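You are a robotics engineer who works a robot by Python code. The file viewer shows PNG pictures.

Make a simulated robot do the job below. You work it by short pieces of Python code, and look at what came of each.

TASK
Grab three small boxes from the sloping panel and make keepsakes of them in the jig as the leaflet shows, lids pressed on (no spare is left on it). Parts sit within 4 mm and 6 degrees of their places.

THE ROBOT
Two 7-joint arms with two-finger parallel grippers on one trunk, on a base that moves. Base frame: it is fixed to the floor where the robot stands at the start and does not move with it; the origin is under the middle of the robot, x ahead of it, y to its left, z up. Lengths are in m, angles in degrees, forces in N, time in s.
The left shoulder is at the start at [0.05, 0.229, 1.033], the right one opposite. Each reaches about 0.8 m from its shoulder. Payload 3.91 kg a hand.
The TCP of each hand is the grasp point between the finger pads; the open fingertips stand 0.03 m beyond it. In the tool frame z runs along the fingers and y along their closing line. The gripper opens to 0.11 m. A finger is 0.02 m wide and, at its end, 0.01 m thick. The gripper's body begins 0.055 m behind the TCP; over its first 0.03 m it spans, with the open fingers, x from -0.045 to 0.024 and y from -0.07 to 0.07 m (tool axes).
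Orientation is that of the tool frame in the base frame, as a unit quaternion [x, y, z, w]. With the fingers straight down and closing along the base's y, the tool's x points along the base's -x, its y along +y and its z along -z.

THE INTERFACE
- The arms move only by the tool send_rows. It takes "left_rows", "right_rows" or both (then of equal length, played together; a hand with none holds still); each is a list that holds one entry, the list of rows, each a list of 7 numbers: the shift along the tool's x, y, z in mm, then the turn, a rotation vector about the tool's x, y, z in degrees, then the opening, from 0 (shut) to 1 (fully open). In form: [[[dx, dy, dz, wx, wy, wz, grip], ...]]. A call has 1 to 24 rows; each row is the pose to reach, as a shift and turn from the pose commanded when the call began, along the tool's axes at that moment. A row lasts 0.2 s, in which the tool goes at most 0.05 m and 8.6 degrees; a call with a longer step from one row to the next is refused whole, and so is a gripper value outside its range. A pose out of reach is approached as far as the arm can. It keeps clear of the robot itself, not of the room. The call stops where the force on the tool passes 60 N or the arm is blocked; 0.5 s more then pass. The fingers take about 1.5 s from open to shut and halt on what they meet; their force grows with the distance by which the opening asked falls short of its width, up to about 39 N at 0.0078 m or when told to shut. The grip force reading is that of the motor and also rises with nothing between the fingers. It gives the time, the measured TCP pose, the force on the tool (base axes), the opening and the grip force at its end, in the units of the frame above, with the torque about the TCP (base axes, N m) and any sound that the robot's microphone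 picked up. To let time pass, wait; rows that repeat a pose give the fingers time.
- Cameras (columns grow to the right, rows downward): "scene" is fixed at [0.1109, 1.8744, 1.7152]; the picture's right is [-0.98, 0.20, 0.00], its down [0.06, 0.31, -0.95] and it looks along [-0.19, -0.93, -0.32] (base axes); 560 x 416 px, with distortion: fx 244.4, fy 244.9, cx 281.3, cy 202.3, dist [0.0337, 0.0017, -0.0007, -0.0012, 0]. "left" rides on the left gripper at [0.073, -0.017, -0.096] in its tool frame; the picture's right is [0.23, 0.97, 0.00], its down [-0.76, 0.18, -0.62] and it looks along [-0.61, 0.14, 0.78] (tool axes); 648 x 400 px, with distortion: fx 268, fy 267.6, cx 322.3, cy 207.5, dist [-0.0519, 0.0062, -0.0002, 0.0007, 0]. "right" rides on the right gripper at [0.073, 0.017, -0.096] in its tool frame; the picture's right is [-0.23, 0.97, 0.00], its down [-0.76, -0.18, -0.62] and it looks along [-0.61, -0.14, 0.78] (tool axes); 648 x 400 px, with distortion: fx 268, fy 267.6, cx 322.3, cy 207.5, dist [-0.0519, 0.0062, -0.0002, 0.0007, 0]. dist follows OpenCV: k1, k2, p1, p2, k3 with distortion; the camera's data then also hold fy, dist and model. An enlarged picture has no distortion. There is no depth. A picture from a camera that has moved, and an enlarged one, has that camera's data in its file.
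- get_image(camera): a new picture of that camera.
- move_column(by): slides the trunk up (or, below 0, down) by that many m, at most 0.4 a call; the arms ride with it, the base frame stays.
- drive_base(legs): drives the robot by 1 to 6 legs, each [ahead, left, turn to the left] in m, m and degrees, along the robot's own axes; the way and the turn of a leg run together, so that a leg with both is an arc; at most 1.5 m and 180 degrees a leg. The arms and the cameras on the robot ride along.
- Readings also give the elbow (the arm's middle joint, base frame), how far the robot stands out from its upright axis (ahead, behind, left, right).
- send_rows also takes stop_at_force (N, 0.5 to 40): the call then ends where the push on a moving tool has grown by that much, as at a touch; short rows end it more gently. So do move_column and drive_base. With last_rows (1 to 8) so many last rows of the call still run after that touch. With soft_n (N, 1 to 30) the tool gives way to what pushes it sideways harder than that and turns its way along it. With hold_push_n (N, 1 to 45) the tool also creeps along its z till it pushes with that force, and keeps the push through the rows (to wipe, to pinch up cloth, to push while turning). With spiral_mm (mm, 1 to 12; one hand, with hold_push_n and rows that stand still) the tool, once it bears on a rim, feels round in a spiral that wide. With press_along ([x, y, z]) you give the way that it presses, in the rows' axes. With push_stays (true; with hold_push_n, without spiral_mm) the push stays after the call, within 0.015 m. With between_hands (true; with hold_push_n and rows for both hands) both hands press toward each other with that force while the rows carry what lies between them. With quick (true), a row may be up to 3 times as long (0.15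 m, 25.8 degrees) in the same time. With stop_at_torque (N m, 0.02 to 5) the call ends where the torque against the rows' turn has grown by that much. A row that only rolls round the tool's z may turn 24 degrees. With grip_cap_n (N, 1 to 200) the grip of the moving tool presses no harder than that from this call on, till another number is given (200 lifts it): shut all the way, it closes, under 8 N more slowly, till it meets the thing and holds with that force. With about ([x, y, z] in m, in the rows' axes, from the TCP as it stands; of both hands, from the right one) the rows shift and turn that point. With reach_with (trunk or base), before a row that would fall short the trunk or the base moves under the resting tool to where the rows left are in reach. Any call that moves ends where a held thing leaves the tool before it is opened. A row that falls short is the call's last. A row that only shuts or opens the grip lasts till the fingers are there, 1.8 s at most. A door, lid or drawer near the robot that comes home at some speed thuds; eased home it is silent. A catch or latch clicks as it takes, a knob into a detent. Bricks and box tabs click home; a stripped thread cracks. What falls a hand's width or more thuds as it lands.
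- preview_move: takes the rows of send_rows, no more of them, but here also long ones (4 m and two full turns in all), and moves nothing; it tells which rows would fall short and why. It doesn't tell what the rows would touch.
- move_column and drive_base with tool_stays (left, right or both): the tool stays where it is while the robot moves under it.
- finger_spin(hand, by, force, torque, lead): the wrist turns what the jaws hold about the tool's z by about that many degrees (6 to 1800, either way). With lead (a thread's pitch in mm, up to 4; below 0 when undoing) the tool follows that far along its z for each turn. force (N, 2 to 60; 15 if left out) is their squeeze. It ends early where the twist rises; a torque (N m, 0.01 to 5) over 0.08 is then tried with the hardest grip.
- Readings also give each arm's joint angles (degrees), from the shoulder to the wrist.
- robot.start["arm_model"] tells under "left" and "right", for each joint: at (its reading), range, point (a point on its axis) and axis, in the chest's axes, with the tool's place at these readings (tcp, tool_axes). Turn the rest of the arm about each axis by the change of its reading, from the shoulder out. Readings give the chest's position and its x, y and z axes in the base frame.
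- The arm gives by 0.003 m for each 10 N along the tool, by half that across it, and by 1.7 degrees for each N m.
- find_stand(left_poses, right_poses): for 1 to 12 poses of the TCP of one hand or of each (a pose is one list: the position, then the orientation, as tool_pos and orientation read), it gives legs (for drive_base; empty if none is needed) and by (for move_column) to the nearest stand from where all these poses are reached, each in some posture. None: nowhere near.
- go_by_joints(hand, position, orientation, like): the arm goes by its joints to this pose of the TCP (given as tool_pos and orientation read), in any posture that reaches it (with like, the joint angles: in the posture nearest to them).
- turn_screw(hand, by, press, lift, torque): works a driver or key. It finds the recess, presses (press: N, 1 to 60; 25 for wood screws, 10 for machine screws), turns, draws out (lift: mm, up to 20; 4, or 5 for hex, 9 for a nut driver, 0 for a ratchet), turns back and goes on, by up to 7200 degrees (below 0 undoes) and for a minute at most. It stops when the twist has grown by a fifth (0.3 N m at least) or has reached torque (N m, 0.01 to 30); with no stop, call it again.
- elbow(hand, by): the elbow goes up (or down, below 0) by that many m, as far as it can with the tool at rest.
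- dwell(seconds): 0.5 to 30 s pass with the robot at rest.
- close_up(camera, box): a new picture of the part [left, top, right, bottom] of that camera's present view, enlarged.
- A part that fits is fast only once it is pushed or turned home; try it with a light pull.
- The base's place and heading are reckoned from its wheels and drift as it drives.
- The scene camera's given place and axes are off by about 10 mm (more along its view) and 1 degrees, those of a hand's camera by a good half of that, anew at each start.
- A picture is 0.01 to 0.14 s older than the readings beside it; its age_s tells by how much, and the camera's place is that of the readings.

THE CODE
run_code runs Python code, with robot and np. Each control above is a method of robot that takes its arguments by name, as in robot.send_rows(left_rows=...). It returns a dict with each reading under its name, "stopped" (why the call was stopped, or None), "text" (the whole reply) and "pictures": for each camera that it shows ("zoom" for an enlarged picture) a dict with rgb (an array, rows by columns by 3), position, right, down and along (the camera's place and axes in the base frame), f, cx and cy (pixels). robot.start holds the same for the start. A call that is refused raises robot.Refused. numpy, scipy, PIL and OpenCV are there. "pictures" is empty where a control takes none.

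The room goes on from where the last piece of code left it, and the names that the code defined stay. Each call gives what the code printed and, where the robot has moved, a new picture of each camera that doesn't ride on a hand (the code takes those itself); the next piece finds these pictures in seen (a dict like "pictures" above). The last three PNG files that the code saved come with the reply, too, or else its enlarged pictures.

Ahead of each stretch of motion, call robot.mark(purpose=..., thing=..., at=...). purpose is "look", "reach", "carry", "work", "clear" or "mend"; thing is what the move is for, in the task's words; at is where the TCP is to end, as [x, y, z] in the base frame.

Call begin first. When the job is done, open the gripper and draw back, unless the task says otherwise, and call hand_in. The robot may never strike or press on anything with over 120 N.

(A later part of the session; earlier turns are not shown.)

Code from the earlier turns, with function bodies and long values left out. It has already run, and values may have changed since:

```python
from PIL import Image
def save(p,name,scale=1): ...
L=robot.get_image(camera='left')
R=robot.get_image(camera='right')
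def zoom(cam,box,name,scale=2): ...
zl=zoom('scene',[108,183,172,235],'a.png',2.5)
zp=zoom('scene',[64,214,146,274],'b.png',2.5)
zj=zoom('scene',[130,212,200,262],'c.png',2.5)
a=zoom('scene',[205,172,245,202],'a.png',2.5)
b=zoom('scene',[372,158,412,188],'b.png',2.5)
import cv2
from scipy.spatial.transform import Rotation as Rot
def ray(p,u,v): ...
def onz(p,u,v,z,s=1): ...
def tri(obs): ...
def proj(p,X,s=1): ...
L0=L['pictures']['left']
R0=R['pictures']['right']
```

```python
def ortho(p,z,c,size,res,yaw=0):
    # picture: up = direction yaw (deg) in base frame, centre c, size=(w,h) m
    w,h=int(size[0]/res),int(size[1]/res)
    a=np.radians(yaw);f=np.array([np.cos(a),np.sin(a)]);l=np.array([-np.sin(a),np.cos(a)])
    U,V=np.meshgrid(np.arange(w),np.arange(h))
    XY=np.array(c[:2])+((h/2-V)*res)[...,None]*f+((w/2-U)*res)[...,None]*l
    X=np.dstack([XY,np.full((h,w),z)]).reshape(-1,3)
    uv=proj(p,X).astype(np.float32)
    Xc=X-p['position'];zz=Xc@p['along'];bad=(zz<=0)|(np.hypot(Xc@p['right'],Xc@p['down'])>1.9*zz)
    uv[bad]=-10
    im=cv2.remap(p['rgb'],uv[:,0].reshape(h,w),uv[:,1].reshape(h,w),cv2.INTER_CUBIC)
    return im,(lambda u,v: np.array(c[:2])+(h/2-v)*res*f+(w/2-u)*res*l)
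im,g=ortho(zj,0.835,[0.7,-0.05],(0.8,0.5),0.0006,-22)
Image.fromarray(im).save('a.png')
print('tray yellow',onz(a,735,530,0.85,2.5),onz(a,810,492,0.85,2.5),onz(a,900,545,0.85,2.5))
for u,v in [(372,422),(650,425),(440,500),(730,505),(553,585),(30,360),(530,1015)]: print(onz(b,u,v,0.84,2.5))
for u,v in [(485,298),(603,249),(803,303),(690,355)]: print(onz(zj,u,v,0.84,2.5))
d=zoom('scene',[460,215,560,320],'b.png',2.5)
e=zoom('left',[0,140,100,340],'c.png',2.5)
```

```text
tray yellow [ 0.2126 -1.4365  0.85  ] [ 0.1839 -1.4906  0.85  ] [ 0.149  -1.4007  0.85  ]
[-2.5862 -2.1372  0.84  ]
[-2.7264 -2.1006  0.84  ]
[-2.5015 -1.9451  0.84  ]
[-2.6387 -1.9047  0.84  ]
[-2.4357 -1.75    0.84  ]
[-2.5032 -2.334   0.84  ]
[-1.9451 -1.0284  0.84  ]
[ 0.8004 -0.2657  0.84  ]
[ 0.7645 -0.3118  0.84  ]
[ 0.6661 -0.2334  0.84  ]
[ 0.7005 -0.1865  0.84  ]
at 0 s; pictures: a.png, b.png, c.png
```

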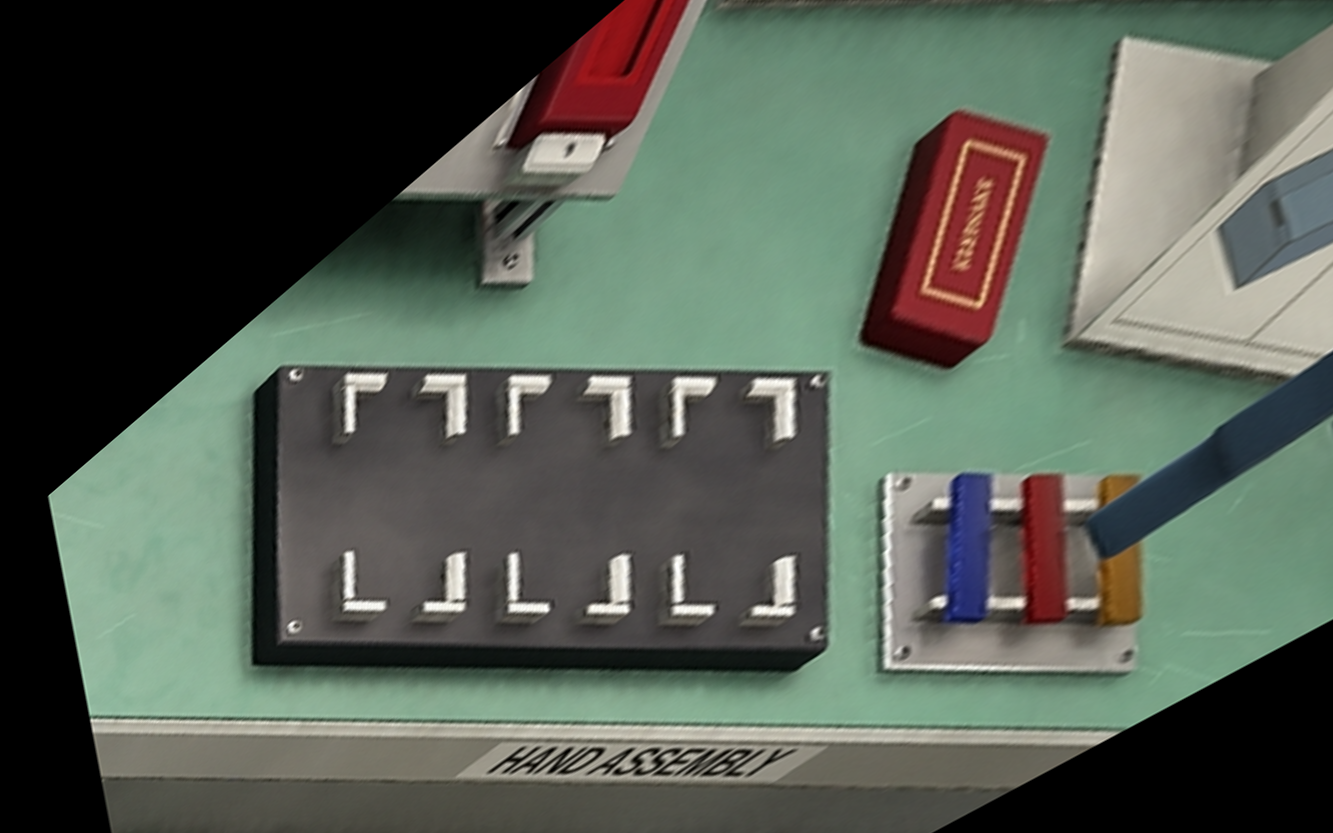

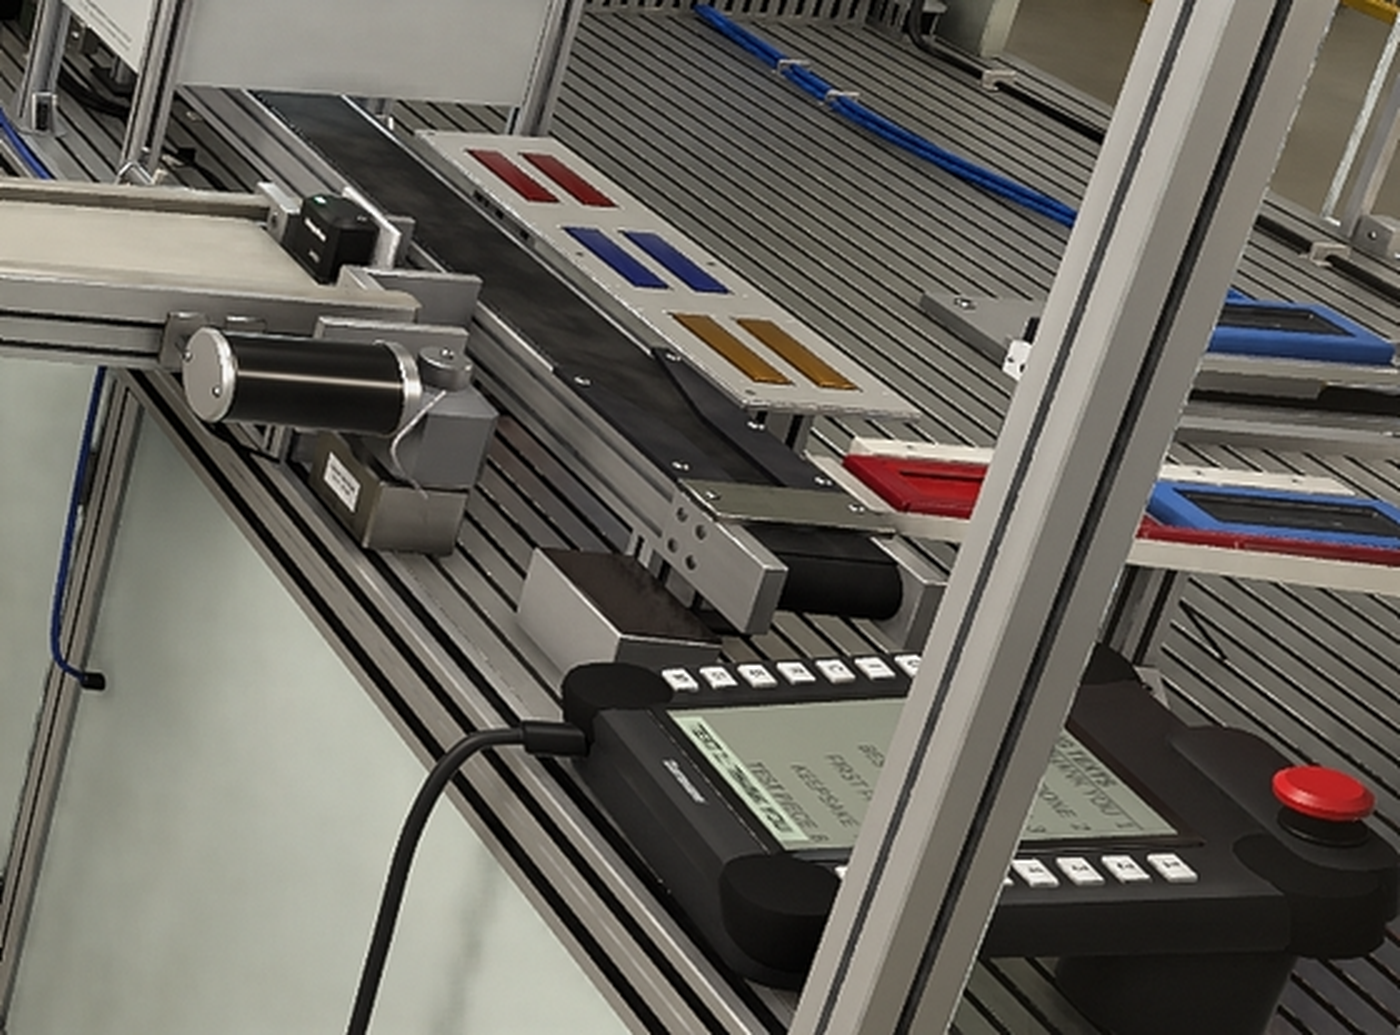

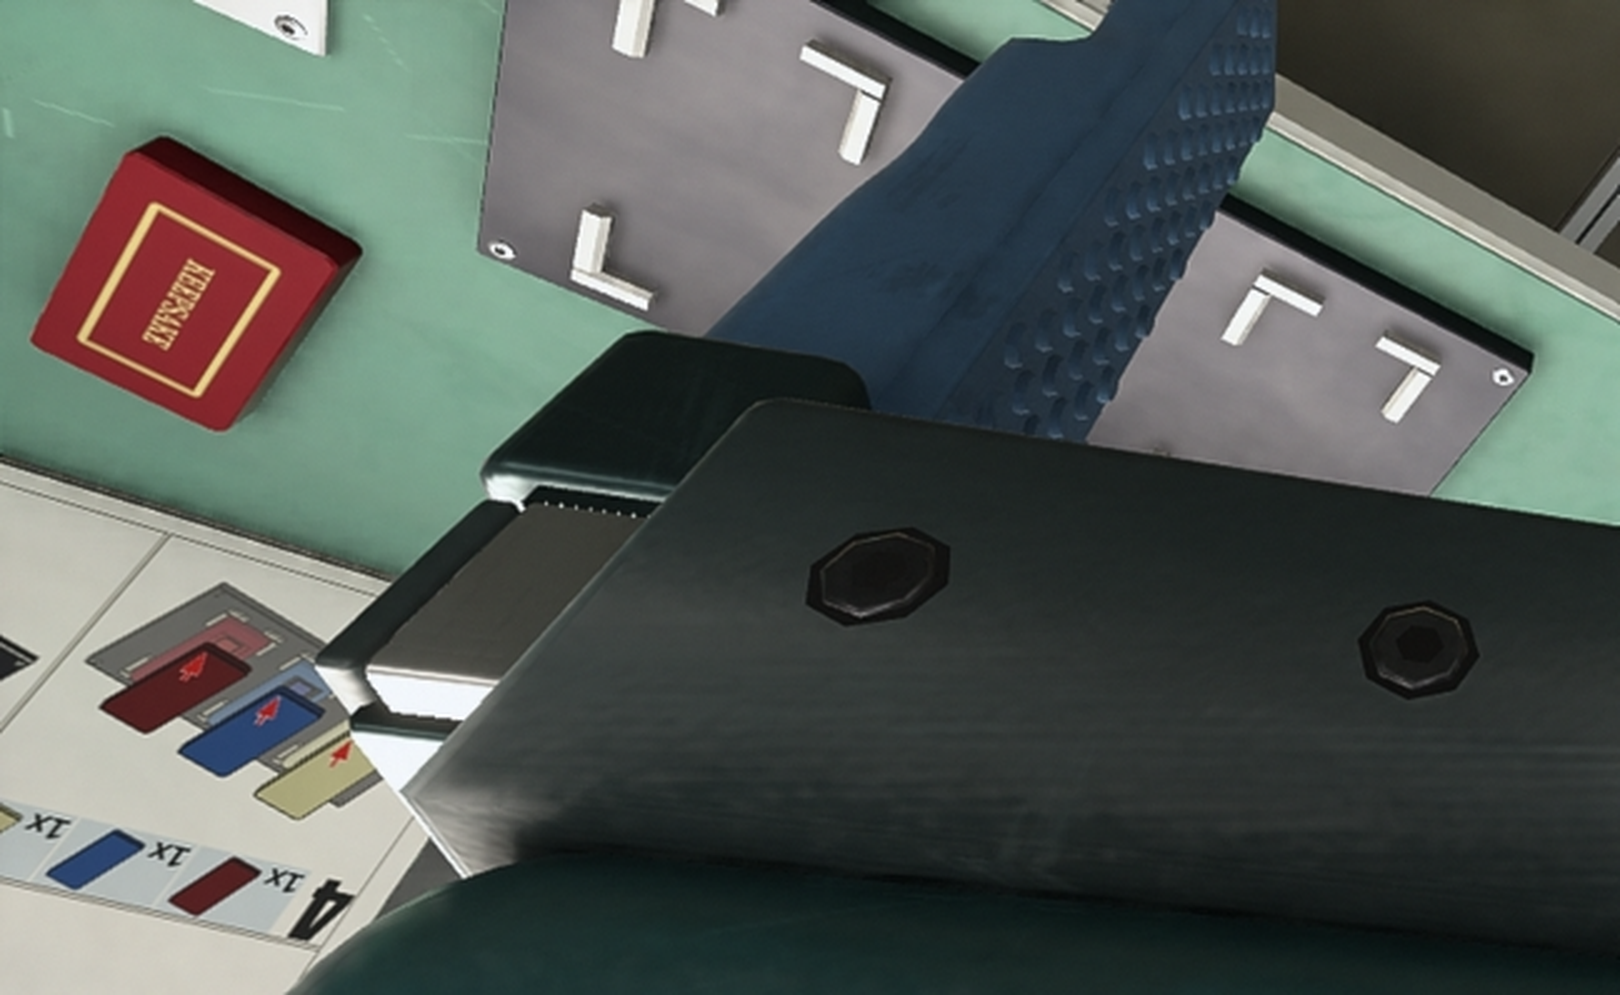

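```python
def rect(p,pts,s,size,name):
    src=(np.float32(pts)+.5)/s-.5;w,h=size
    H=cv2.getPerspectiveTransform(src,np.float32([[0,0],[w,0],[w,h],[0,h]]))
    Image.fromarray(cv2.warpPerspective(p['rgb'],H,(w,h),flags=cv2.INTER_CUBIC)).save(name)
rect(zl,[(167,375),(857,107),(1215,622),(617,975)],2.5,(1400,1000),'a.png')
q=zoom('scene',[132,188,160,210],'b.png',2)
q=zoom('scene',[130,202,166,230],'c.png',2)
```

```text
at 0 s; pictures: a.png, b.png, c.png
```

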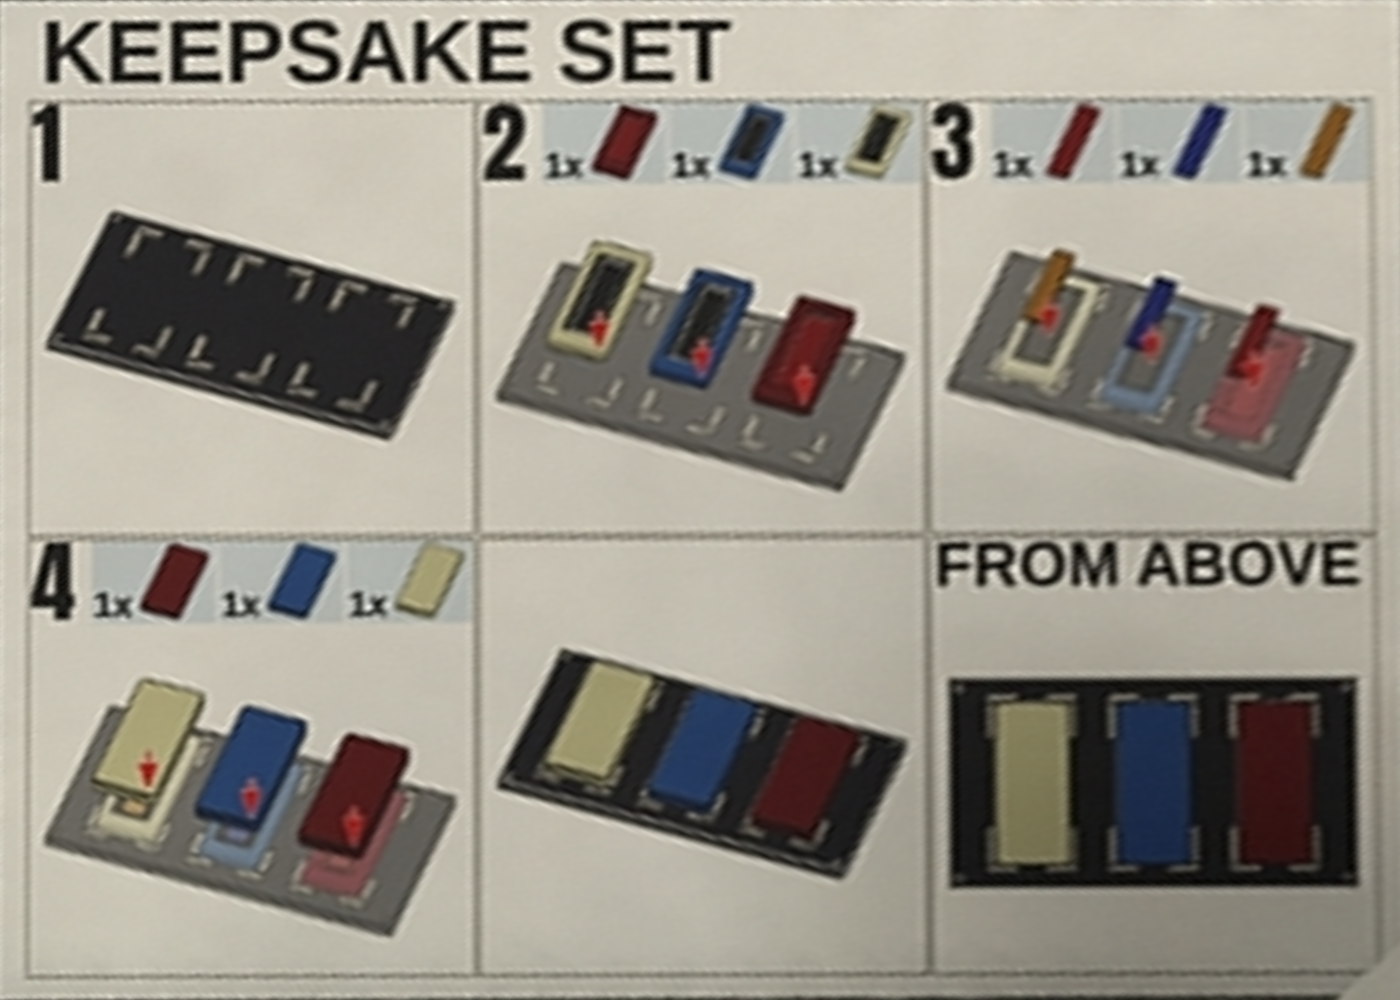

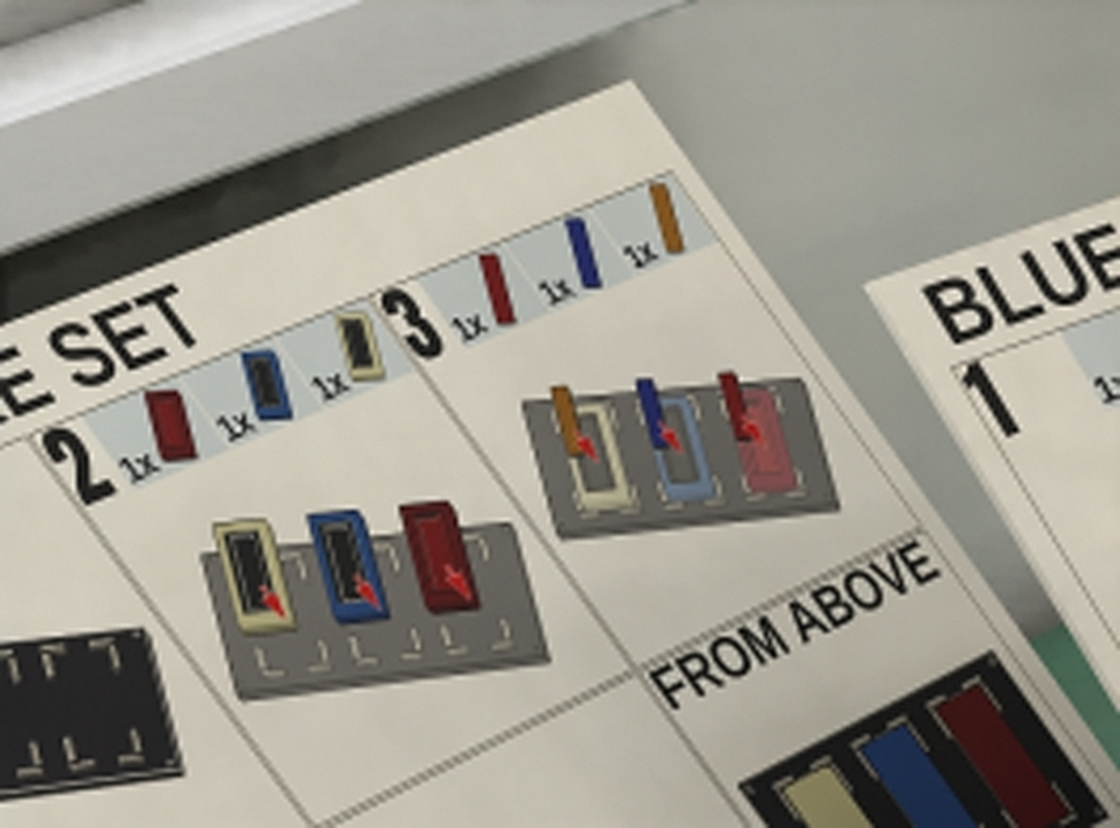

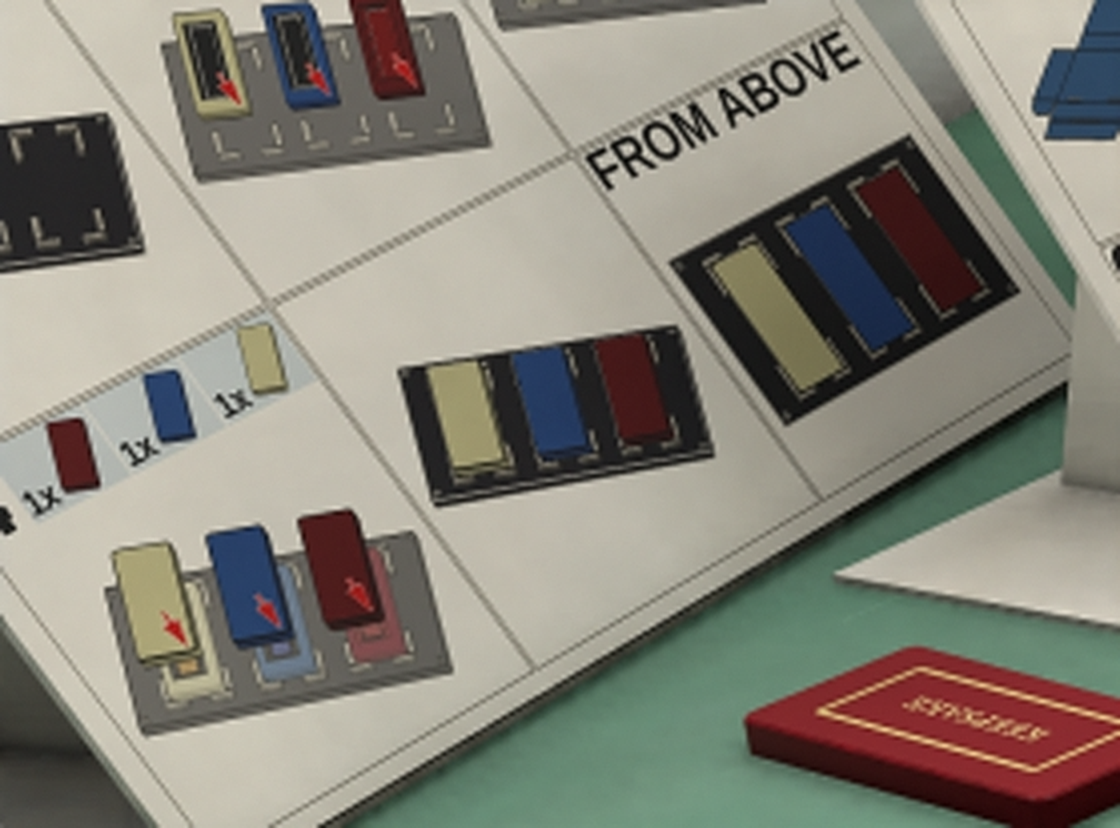

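```python
import time,pickle
def big(cam,box=(0,0,648,400),n=4,F=1000.):
    # mosaic of enlarged pictures -> one undistorted picture with focal length F
    l,t,r,b=box; tw,th=648/n,400/n
    if cam=='scene': tw,th=560/n,416/n
    nx=max(1,int(np.ceil((r-l-tw)/(tw*0.9)))+1); ny=max(1,int(np.ceil((b-t-th)/(th*0.9)))+1)
    tiles=[]
    for y in np.linspace(t,b-th,ny):
        for x in np.linspace(l,r-tw,nx):
            tiles.append(robot.close_up(camera=cam,box=[int(round(x)),int(round(y)),int(round(x+tw)),int(round(y+th))])['pictures']['zoom'])
    ex=np.array([[(0-p['cx'])/p['f'],(0-p['cy'])/p['f'],(p['rgb'].shape[1]-1-p['cx'])/p['f'],(p['rgb'].shape[0]-1-p['cy'])/p['f']] for p in tiles])
    x0,y0=ex[:,:2].min(0);x1,y1=ex[:,2:].max(0)
    W,H=int((x1-x0)*F),int((y1-y0)*F);cx,cy=-x0*F,-y0*F
    acc=np.zeros((H,W,3),np.float32);ws=np.zeros((H,W),np.float32)
    for p in tiles:
        h,w=p['rgb'].shape[:2];k=F/p['f'];M=np.float32([[k,0,cx-k*p['cx']],[0,k,cy-k*p['cy']]])
        wt=np.minimum.outer(np.minimum(np.arange(h),np.arange(h)[::-1]),np.minimum(np.arange(w),np.arange(w)[::-1])).clip(0,40).astype(np.float32)
        wt=cv2.warpAffine(wt,M,(W,H));acc+=cv2.warpAffine(p['rgb'].astype(np.float32),M,(W,H),flags=cv2.INTER_CUBIC,borderMode=cv2.BORDER_REPLICATE)*wt[...,None];ws+=wt
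    out=dict(tiles[0]);out.update(rgb=(acc/np.maximum(ws,1e-3)[...,None]).clip(0,255).astype(np.uint8),f=F,cx=cx,cy=cy,cam=cam)
    return out
t=time.time()
BL0=big('left',(0,0,648,340)); print(time.time()-t,BL0['rgb'].shape)
BR0=big('right',(0,0,648,340))
save(BL0,'a.png',0.6);save(BR0,'b.png',0.6)
print(L['text'])
```

```text
15.282978057861328 (1399, 2665, 3)
taken
at 0 s; pictures: a.png, b.png
```

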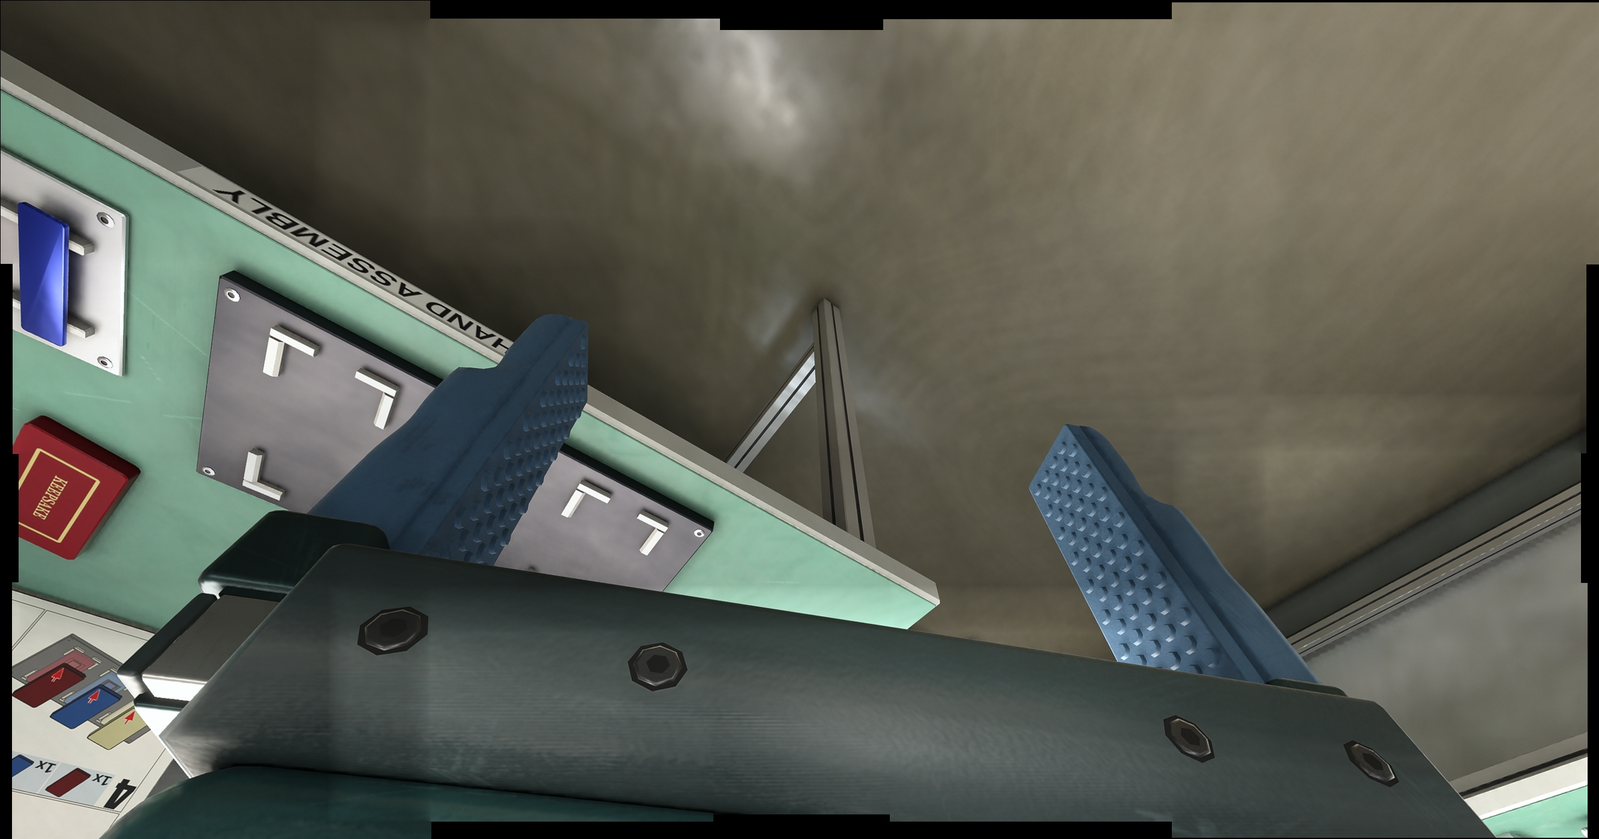

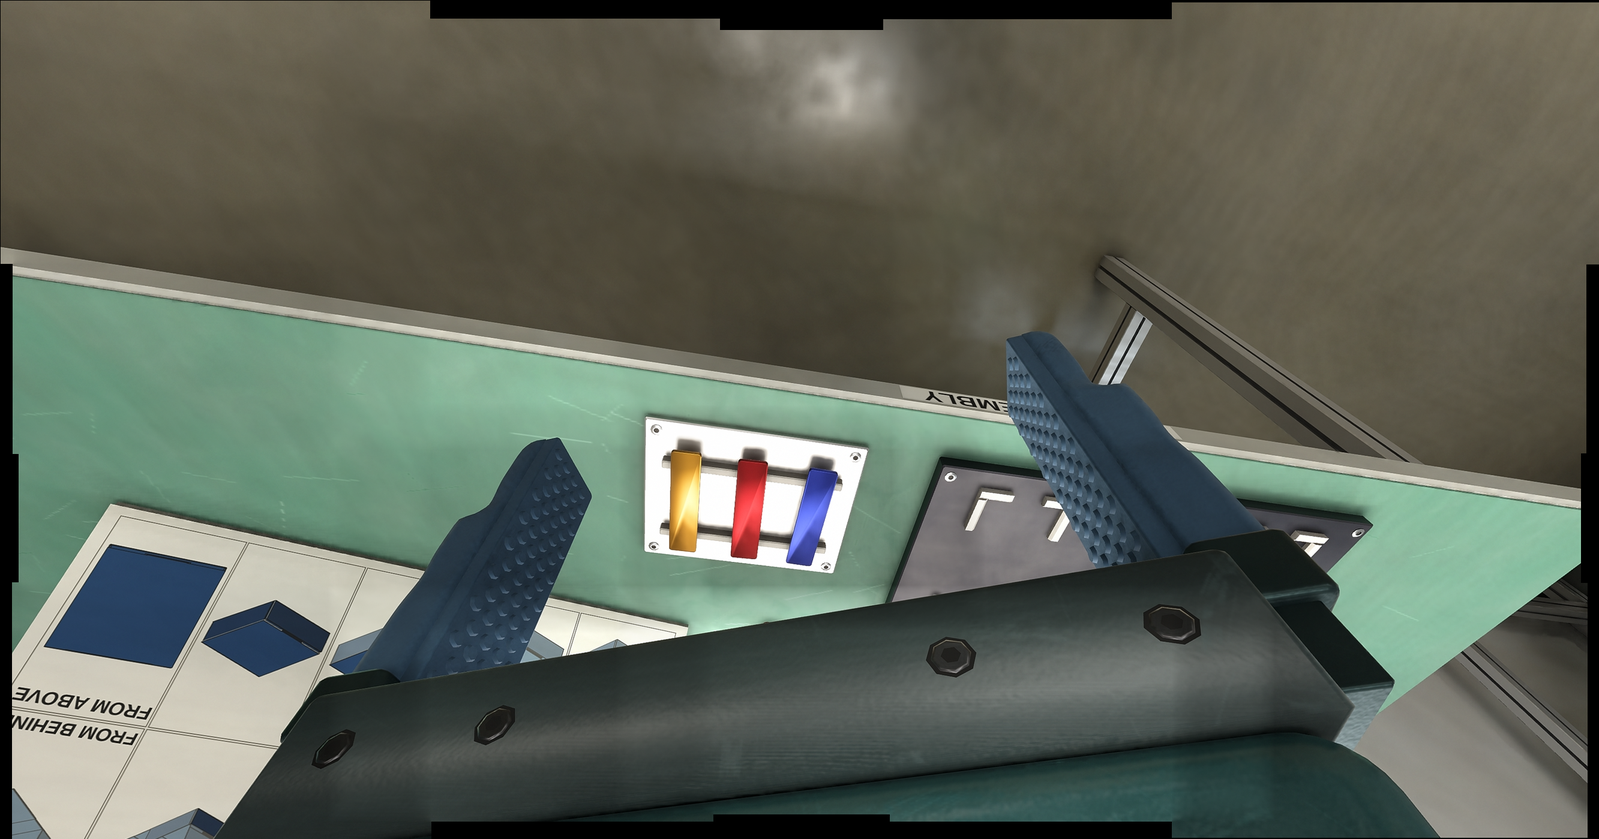

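```python
from scipy.optimize import least_squares
S=robot.start
def pose(r,h): return np.array(r[h+'_tool_pos'],float),Rot.from_quat(r[h+'_orientation']).as_matrix()
def camR(p):
    M=np.c_[p['right'],p['down'],p['along']];U,_,Vt=np.linalg.svd(M);return U@Vt
NOM={}
for h,p in(('left',BL0),('right',BR0)):
    t,Rm=pose(S,h); NOM[h]=(Rm.T@(p['position']-t),Rm.T@camR(p)); print(h,NOM[h])
    tips=np.array([[.01,-.055,.03],[-.01,-.055,.03],[.01,.055,.03],[-.01,.055,.03]])
    print(proj(p,tips@Rm.T+t,0.6))
def corr(p,c):
    # c: rotvec (camera axes), shift (camera axes)
    Rc=camR(p);R2=Rc@Rot.from_rotvec(c[:3]).as_matrix();q=dict(p)
    q.update(position=np.array(p['position'])+Rc@c[3:6],right=R2[:,0],down=R2[:,1],along=R2[:,2]);return q
obs0={'jNR':[('s',zj,1043,438,2.5),('l',BL0,232.5,295,.6),('r',BR0,950,477,.6)],
'jNL':[('s',zj,521,827,2.5),('l',BL0,699,533.5,.6),('r',BR0,1357.5,533.5,.6)],
'jFR':[('s',zj,705,407,2.5),('l',BL0,208,471,.6)],
'rNL':[('s',zj,1136,387,2.5),('l',BL0,105.5,219,.6),('r',BR0,855.5,457,.6)],
'rFL':[('s',zj,912,369,2.5),('l',BL0,104.5,362.5,.6),('r',BR0,826,566,.6)],
'rNR':[('s',zj,1309,260,2.5),('r',BR0,656,429,.6)],
'tc':[('s',zp,1250,1017,2.5),('l',BL0,936,600,.6)]}
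tipobs={'l':[(587,321),(587,402),(1066,425),(1029,488)],'r':[(558,438),(591,496),(1007,340),(1007,417)]}
keys=list(obs0)
def res(x):
    C={'s':x[:6],'l':x[6:12],'r':x[12:18]};r=[]
    for i,k in enumerate(keys):
        X=x[18+3*i:21+3*i]
        for c,p,u,v,s in obs0[k]: r+=list((proj(corr(p,C[c]),X,s)[0]-[u,v])/1.5)
    for c,h,p in(('l','left',BL0),('r','right',BR0)):
        t,Rm=pose(S,h); r+=list(((proj(corr(p,C[c]),tips@Rm.T+t,.6)-tipobs[c])/3).ravel())
    r+=list(x[:3]/.017)+list(x[3:6]/.01)
    for o in(6,12): r+=list(x[o:o+3]/.008)+list(x[o+3:o+6]/.005)
    Z=x[20::3]; r+=[(Z[0]-Z[1])/.001,(Z[0]-Z[2])/.001,(Z[3]-Z[4])/.001,(Z[3]-Z[5])/.001]
    return np.array(r)
x0=np.r_[np.zeros(18),np.concatenate([tri([o[1:] for o in obs0[k]])[0] for k in keys])]
so=least_squares(res,x0);print(so.cost,so.x[:18].reshape(3,6));print(dict(zip(keys,so.x[18:].reshape(-1,3))));print(so.fun)
CS=so.x[:6];CAL={'left':so.x[6:12],'right':so.x[12:18]}
```

```text
left (array([ 0.0712, -0.018 , -0.0962]), array([[ 0.2271, -0.7614, -0.6073],
       [ 0.9739,  0.1763,  0.1431],
       [-0.0018, -0.6239,  0.7815]]))
[[ 567.2787  334.4652]
 [ 567.7989  413.6245]
 [1031.5982  433.144 ]
 [ 996.4599  496.8715]]
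right (array([ 0.0742,  0.0177, -0.0942]), array([[-0.2303, -0.7611, -0.6064],
       [ 0.9731, -0.1797, -0.144 ],
       [ 0.0007, -0.6233,  0.782 ]]))
[[ 568.6449  448.4309]
 [ 603.5735  510.8563]
 [1032.42    349.9508]
 [1031.838   427.6652]]
5.3710306594746235 [[-0.0005 -0.0092  0.0036  0.002   0.005  -0.0011]
 [ 0.0012  0.0006  0.0024 -0.0064  0.0018  0.005 ]
 [-0.0039  0.0021  0.0008  0.004   0.0028 -0.004 ]]
{'jNR': array([ 0.5676, -0.0943,  0.8281]), 'jNL': array([0.689 , 0.1971, 0.8281]), 'jFR': array([ 0.7104, -0.1541,  0.8281]), 'rNL': array([ 0.542 , -0.1557,  0.82  ]), 'rFL': array([ 0.6391, -0.1962,  0.8197]), 'rNR': array([ 0.4891, -0.2809,  0.82  ]), 'tc': array([0.735 , 0.4142, 0.8126])}
[-0.1899  0.1575 -0.2894 -0.287   0.2912  0.0789 -0.1869 -0.158   0.2306
 -0.5885 -0.0535  0.0436 -0.0898 -0.0882  0.0599 -0.2179  0.3979  0.53
 -0.2115  0.3861 -0.0202  0.2873  0.068  -0.4568  0.3583  0.0189 -0.1258
  0.0069 -0.1654 -0.1099 -0.0254 -0.2788  0.1848  0.1503 -0.1578  0.5934
  0.2991 -0.2457 -0.096   0.5418  0.108  -0.666  -0.5138  0.5585 -0.2884
 -0.401   0.3826  0.8176 -0.2328 -0.0574  0.2463 -0.2899 -0.0305 -0.5424
  0.2141  0.1954  0.5005 -0.1089  0.1555  0.0751  0.3015 -1.2785  0.3525
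  0.9971 -0.4881  0.2679  0.1008  0.7989  0.5564 -0.7977 -0.0334 -0.0053
  0.3171  0.0405]
at 0 s; pictures: none, as the robot has not moved
```

```python
yaw0=np.radians(-22.6);Bm=Rot.from_euler('z',yaw0).as_matrix()
toB=lambda X:np.array(X)@Bm; frB=lambda U:np.array(U)@Bm.T
zpc=corr(zp,CS);zjc=corr(zj,CS)
for k,X in zip(keys,so.x[18:].reshape(-1,3)):print(k,toB(X))
ft=[toB(onz(zpc,u,v,0.82,2.5)) for u,v in[(797,787),(230,720),(1298,468)]];print(ft)
vm=(ft[0][1]+ft[2][1])/2
def r2(x):
    u0,z0,u1,z1,w=x
    P=frB([[u0,vm+w,z0],[u0,vm-w,z0],[u1,vm+w,z1],[u1,vm-w,z1]])
    return (proj(zpc,P,2.5)-[(762,745),(1322,400),(80,392),(737,99)]).ravel()
s2=least_squares(r2,[.8,.86,1.1,.96,.16]);print(s2.x,s2.fun,vm);u0,z0,u1,z1,w=s2.x
sl=np.arctan2(z1-z0,u1-u0);print('slope',np.degrees(sl))
def onplane(p,u,v,P0,n,s=1):
    o,d=ray(p,(u+.5)/s-.5,(v+.5)/s-.5);return o+d*((P0-o)@n)/(d@n)
nP=frB([-np.sin(sl),0,np.cos(sl)]);P0=frB([u0,vm,z0])
for nm,pts in {'Yup':[(279,382),(363,342),(572,450),(492,491)],'Ylo':[(559,524),(637,483),(846,592),(775,635)],'Bup':[(504,276),(579,241),(777,345),(704,380)],'Blo':[(769,412),(838,375),(1037,479),(974,517)]}.items():
    Q=np.array([toB(onplane(zpc,u,v,P0+nP*.014,nP,2.5)) for u,v in pts]);print(nm,Q.mean(0),Q)
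print('lid',[toB(onz(zjc,u,v,0.83,2.5)) for u,v in [(485,298),(603,249),(803,303),(690,355)]])
ac=corr(a,CS);print('tray',[toB(onz(ac,u,v,0.84,2.5)) for u,v in[(735,530),(810,492),(900,545)]])
zs=zoom('scene',[40,160,300,380],'a.png',2.5)
```

```text
jNR [0.5603 0.1311 0.8281]
jNL [0.5603 0.4467 0.8281]
jFR [0.7151 0.1307 0.8281]
rNL [0.5602 0.0646 0.82  ]
rFL [0.6654 0.0645 0.8197]
rNR [ 0.5595 -0.0713  0.82  ]
tc [0.5194 0.6648 0.8126]
[array([0.7989, 0.5747, 0.82  ]), array([1.0675, 0.5761, 0.82  ]), array([0.801 , 0.3023, 0.82  ])]
[0.7939 0.8476 1.0741 0.9723 0.1504] [-1.012   0.106   1.1398 -0.0568  0.6487 -0.6203 -0.7137  0.6567] 0.43850706082031593
slope 23.977849499389826
Yup [0.978  0.5364 0.9448] [[1.0223 0.5546 0.9645]
 [1.0228 0.5184 0.9647]
 [0.9335 0.5184 0.9251]
 [0.9335 0.554  0.9251]]
Ylo [0.8615 0.5357 0.893 ] [[0.9062 0.5533 0.9129]
 [0.9061 0.5181 0.9129]
 [0.8171 0.5185 0.8733]
 [0.8166 0.5529 0.8731]]
Bup [0.9786 0.4375 0.9451] [[1.0231 0.4549 0.9649]
 [1.0232 0.4193 0.965 ]
 [0.9335 0.4204 0.925 ]
 [0.9345 0.4553 0.9255]]
Blo [0.862  0.4373 0.8932] [[0.9066 0.4546 0.9131]
 [0.9068 0.4197 0.9132]
 [0.8174 0.4205 0.8734]
 [0.817  0.4543 0.8732]]
lid [array([0.8766, 0.0545, 0.83  ]), array([ 0.8611, -0.0024,  0.83  ]), array([0.7372, 0.0331, 0.83  ]), array([0.751 , 0.0901, 0.83  ])]
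tray [array([ 0.7882, -1.261 ,  0.84  ]), array([ 0.7827, -1.322 ,  0.84  ]), array([ 0.7143, -1.2513,  0.84  ])]
at 0 s; pictures: a.png
```

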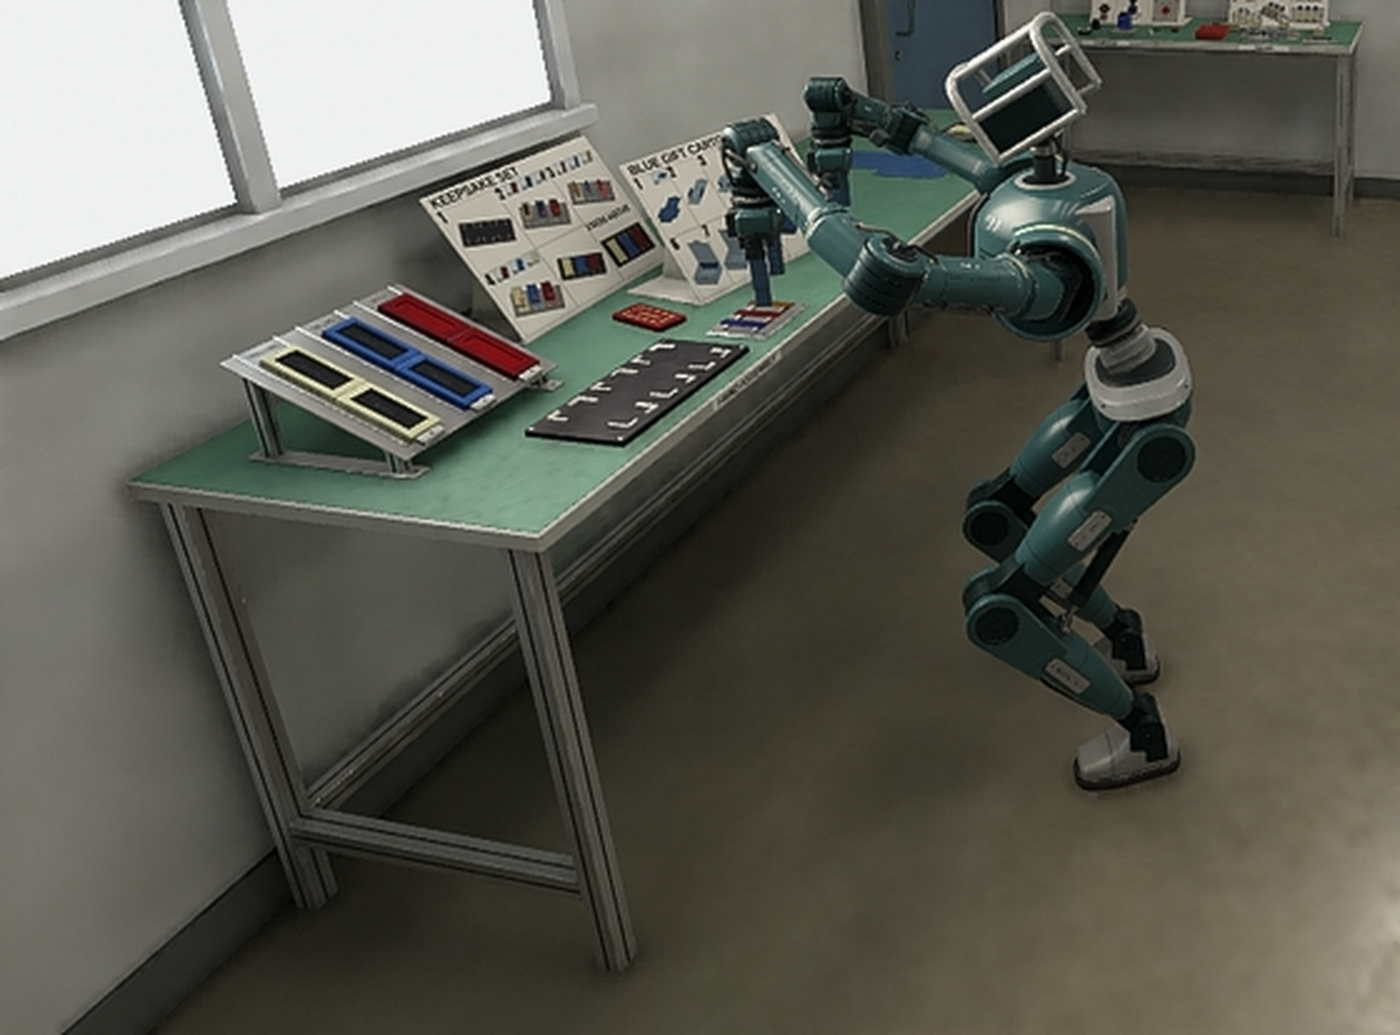

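```python
AM=S['arm_model']
def fk(h,q):
    m=AM[h];T=np.eye(4);pts=[]
    for i in range(7):
        p=np.array(m['point'][i]);a=np.array(m['axis'][i]);a=a/np.linalg.norm(a)
        pts.append(T[:3,:3]@p+T[:3,3])
        Rr=Rot.from_rotvec(a*np.radians(q[i]-m['at'][i])).as_matrix();M=np.eye(4);M[:3,:3]=Rr;M[:3,3]=p-Rr@p;T=T@M
    return T[:3,:3]@m['tcp']+T[:3,3],T[:3,:3]@np.array(m['tool_axes']).T,np.array(pts)
def ik(h,p,Rm,q0=None):
    m=AM[h];rg=np.array(m['range']);q0=np.array(m['at'] if q0 is None else q0).clip(rg[:,0]+3,rg[:,1]-3)
    def f(q):
        t,R_,_=fk(h,q);return np.r_[(t-p)*1000,Rot.from_matrix(R_@Rm.T).as_rotvec()*200,((q-rg.mean(1))/(np.ptp(rg,axis=1)/2))**3*1.0]
    s=least_squares(f,q0,bounds=(rg[:,0],rg[:,1]),max_nfev=60);return s.x.round(0),round(np.linalg.norm(s.fun[:6]),1),fk(h,s.x)[2][3]
DOWN=np.diag([-1.,1,-1])
def ori(yaw=0,pitch=0): return Rot.from_euler('z',yaw,degrees=True).as_matrix()@Rot.from_euler('y',-pitch,degrees=True).as_matrix()@DOWN
T={'left':[('Yup',[.969,.537,.966],24),('Rup',[.969,.339,.966],24),('Ypre',[.945,.537,1.02],24),('nY',[.638,.388,.86],0),('nR',[.638,.19,.86],0),('nRhi',[.638,.19,.96],0)],
'right':[('amb',[.613,-.047,.85],0),('nY',[.638,.388,.86],0),('nYhi',[.638,.388,.95],0),('nR',[.638,.19,.86],0),('lid',[.807,.044,.85],0)]}
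for st in([.29,.22,1.134],[.29,.22,1.184]):
    print(st)
    for h in T:
        for nm,p,pt in T[h]:
            q,e,el=ik(h,np.array(p)-st,ori(0,pt));print(h,nm,q,e,el+st)
qs=lambda h:[list(frB(p))+list(Rot.from_matrix(ori(-22.6,pt)).as_quat()) for _,p,pt in T[h]]
print(robot.find_stand(left_poses=qs('left'),right_poses=qs('right'))['text'])
```

```text
[0.29, 0.22, 1.134]
left Yup [ 84.  36. -77.  55.  73. -73.  19.] 0.0 [0.6023 0.6141 1.1128]
left Rup [ 87.  15. -83.  54.  69. -75.  40.] 0.0 [0.6445 0.5094 1.1224]
left Ypre [ 92.  41. -82.  64.  78. -77.  24.] 0.0 [0.5877 0.636  1.1464]
left nY [ 81.  50. -97. 125.  77. -82.  77.] 0.0 [0.5526 0.6725 1.0971]
left nR [  86.   10. -101.  105.   83.  -80.   96.] 0.0 [0.6473 0.4852 1.1063]
left nRhi [102.  11. -99. 107. 100. -81.  95.] 0.0 [0.642  0.4871 1.1961]
right amb [  71.   71.  -90.  131. -107.   81. -119.] 0.0 [ 0.4531 -0.2956  1.095 ]
right nY [ 83. -15. -99.  77. -95.  82. -87.] 0.0 [0.6316 0.0909 1.0959]
right nYhi [ 99. -15. -97.  79. -80.  82. -87.] 0.0 [0.6315 0.0896 1.1763]
right nR [  89.   21. -105.  113.  -97.   76.  -86.] 0.0 [ 0.6363 -0.1016  1.1232]
right lid [  85.   35.  -99.   84.  -93.   78. -130.] 0.0 [ 0.6049 -0.1687  1.1057]
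[0.29, 0.22, 1.184]
left Yup [ 78.  35. -73.  55.  68. -69.  19.] 0.0 [0.6003 0.6108 1.1329]
left Rup [ 81.  14. -80.  53.  63. -72.  40.] 0.0 [0.6421 0.5067 1.14  ]
left Ypre [ 85.  41. -79.  65.  74. -74.  24.] 0.0 [0.5858 0.6382 1.1667]
left nY [ 70.  49. -95. 122.  68. -80.  75.] 0.0 [0.546  0.6685 1.1074]
left nR [  76.   10. -101.  102.   74.  -80.   94.] 0.0 [0.6388 0.4852 1.1071]
left nRhi [  94.   10. -100.  107.   91.  -80.   96.] 0.0 [0.6479 0.4857 1.2036]
right amb [  62.   69.  -90.  126. -114.   76. -119.] 0.0 [ 0.4565 -0.2902  1.1221]
right nY [  75.  -15. -100.   73. -103.   81.  -89.] 0.0 [0.6222 0.0925 1.103 ]
right nYhi [ 90. -15. -98.  78. -88.  82. -87.] 0.0 [0.6343 0.0903 1.1818]
right nR [  81.   21. -106.  110. -105.   76.  -87.] 0.0 [ 0.6321 -0.0998  1.13  ]
right lid [  78.   33.  -98.   80.  -98.   74. -131.] 0.0 [ 0.6045 -0.1611  1.1258]
legs: [[0.45, 0.15, 0.0], [0.0, 0.0, -30.0]]
by: 0.0
at 0 s; pictures: scene
```

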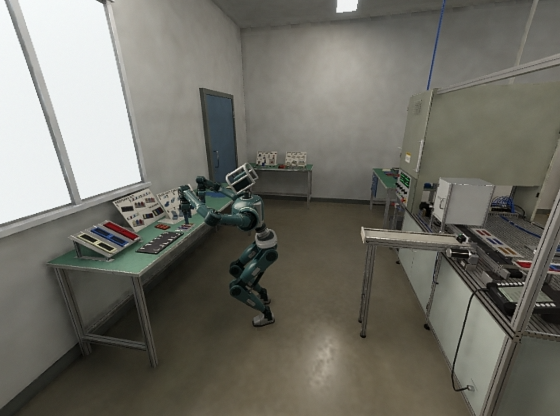

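```python
def arc(d,th):
    t=np.radians(th)
    if abs(t)<1e-4: return [float(d[0]),float(d[1]),float(th)]
    V=np.array([[np.sin(t),-(1-np.cos(t))],[1-np.cos(t),np.sin(t)]])/t
    return [*map(float,np.linalg.solve(V,d[:2])),float(th)]
robot.mark(purpose='reach',thing='small boxes on the sloping panel',at=[float(v) for v in frB([0.73,0.475,1.19])])
r=robot.move_column(by=0.10)
r=robot.drive_base(legs=[arc(frB([.29,.25,0]),-22.5)]);print(r['text'])
S1=r
zs=zoom('scene',[195,165,265,220],'a.png',2.5)
BL1=big('left',(0,0,648,340));BR1=big('right',(0,0,648,340))
save(BL1,'b.png',0.6);save(BR1,'c.png',0.6)
```

```text
time_s: 4.3
left_tool_pos: [0.8512, 0.1629, 1.1916]
left_orientation: [0.194, 0.981, 0.0, 0.0]
left_force: [-0.6, 0.4, 1.0]
left_torque: [0.01, -0.02, 0.02]
left_grip_width: 0.1102
left_grasp_force: 0.1
left_joint angles: [117.8, 42.8, -83.2, 88.9, 111.7, -115.2, 52.3]
left_elbow: [0.7596, 0.4143, 1.2467]
right_tool_pos: [0.6486, -0.1741, 1.1649]
right_orientation: [0.194, 0.981, 0.0, -0.001]
right_force: [0.2, 0.6, 0.9]
right_torque: [0.0, -0.06, 0.01]
right_grip_width: 0.1099
right_grasp_force: 0.0
right_joint angles: [109.0, 39.9, -71.1, 104.3, -66.1, 115.2, -107.7]
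right_elbow: [0.4637, -0.3688, 1.2178]
trunk travel left (down, up): [-0.352, 0.151]
robot x, y, heading: [0.3581, 0.1264, -22.6]
stands out: [0.488, 0.295, 0.491, 0.482]
chest position: [0.3571, 0.1234, 1.1323]
chest axes: [[0.9245, -0.3811, 0.0003], [0.3811, 0.9245, 0.0001], [-0.0003, 0.0, 1.0]]
at 4 s; pictures: scene, a.png, b.png, c.png
```

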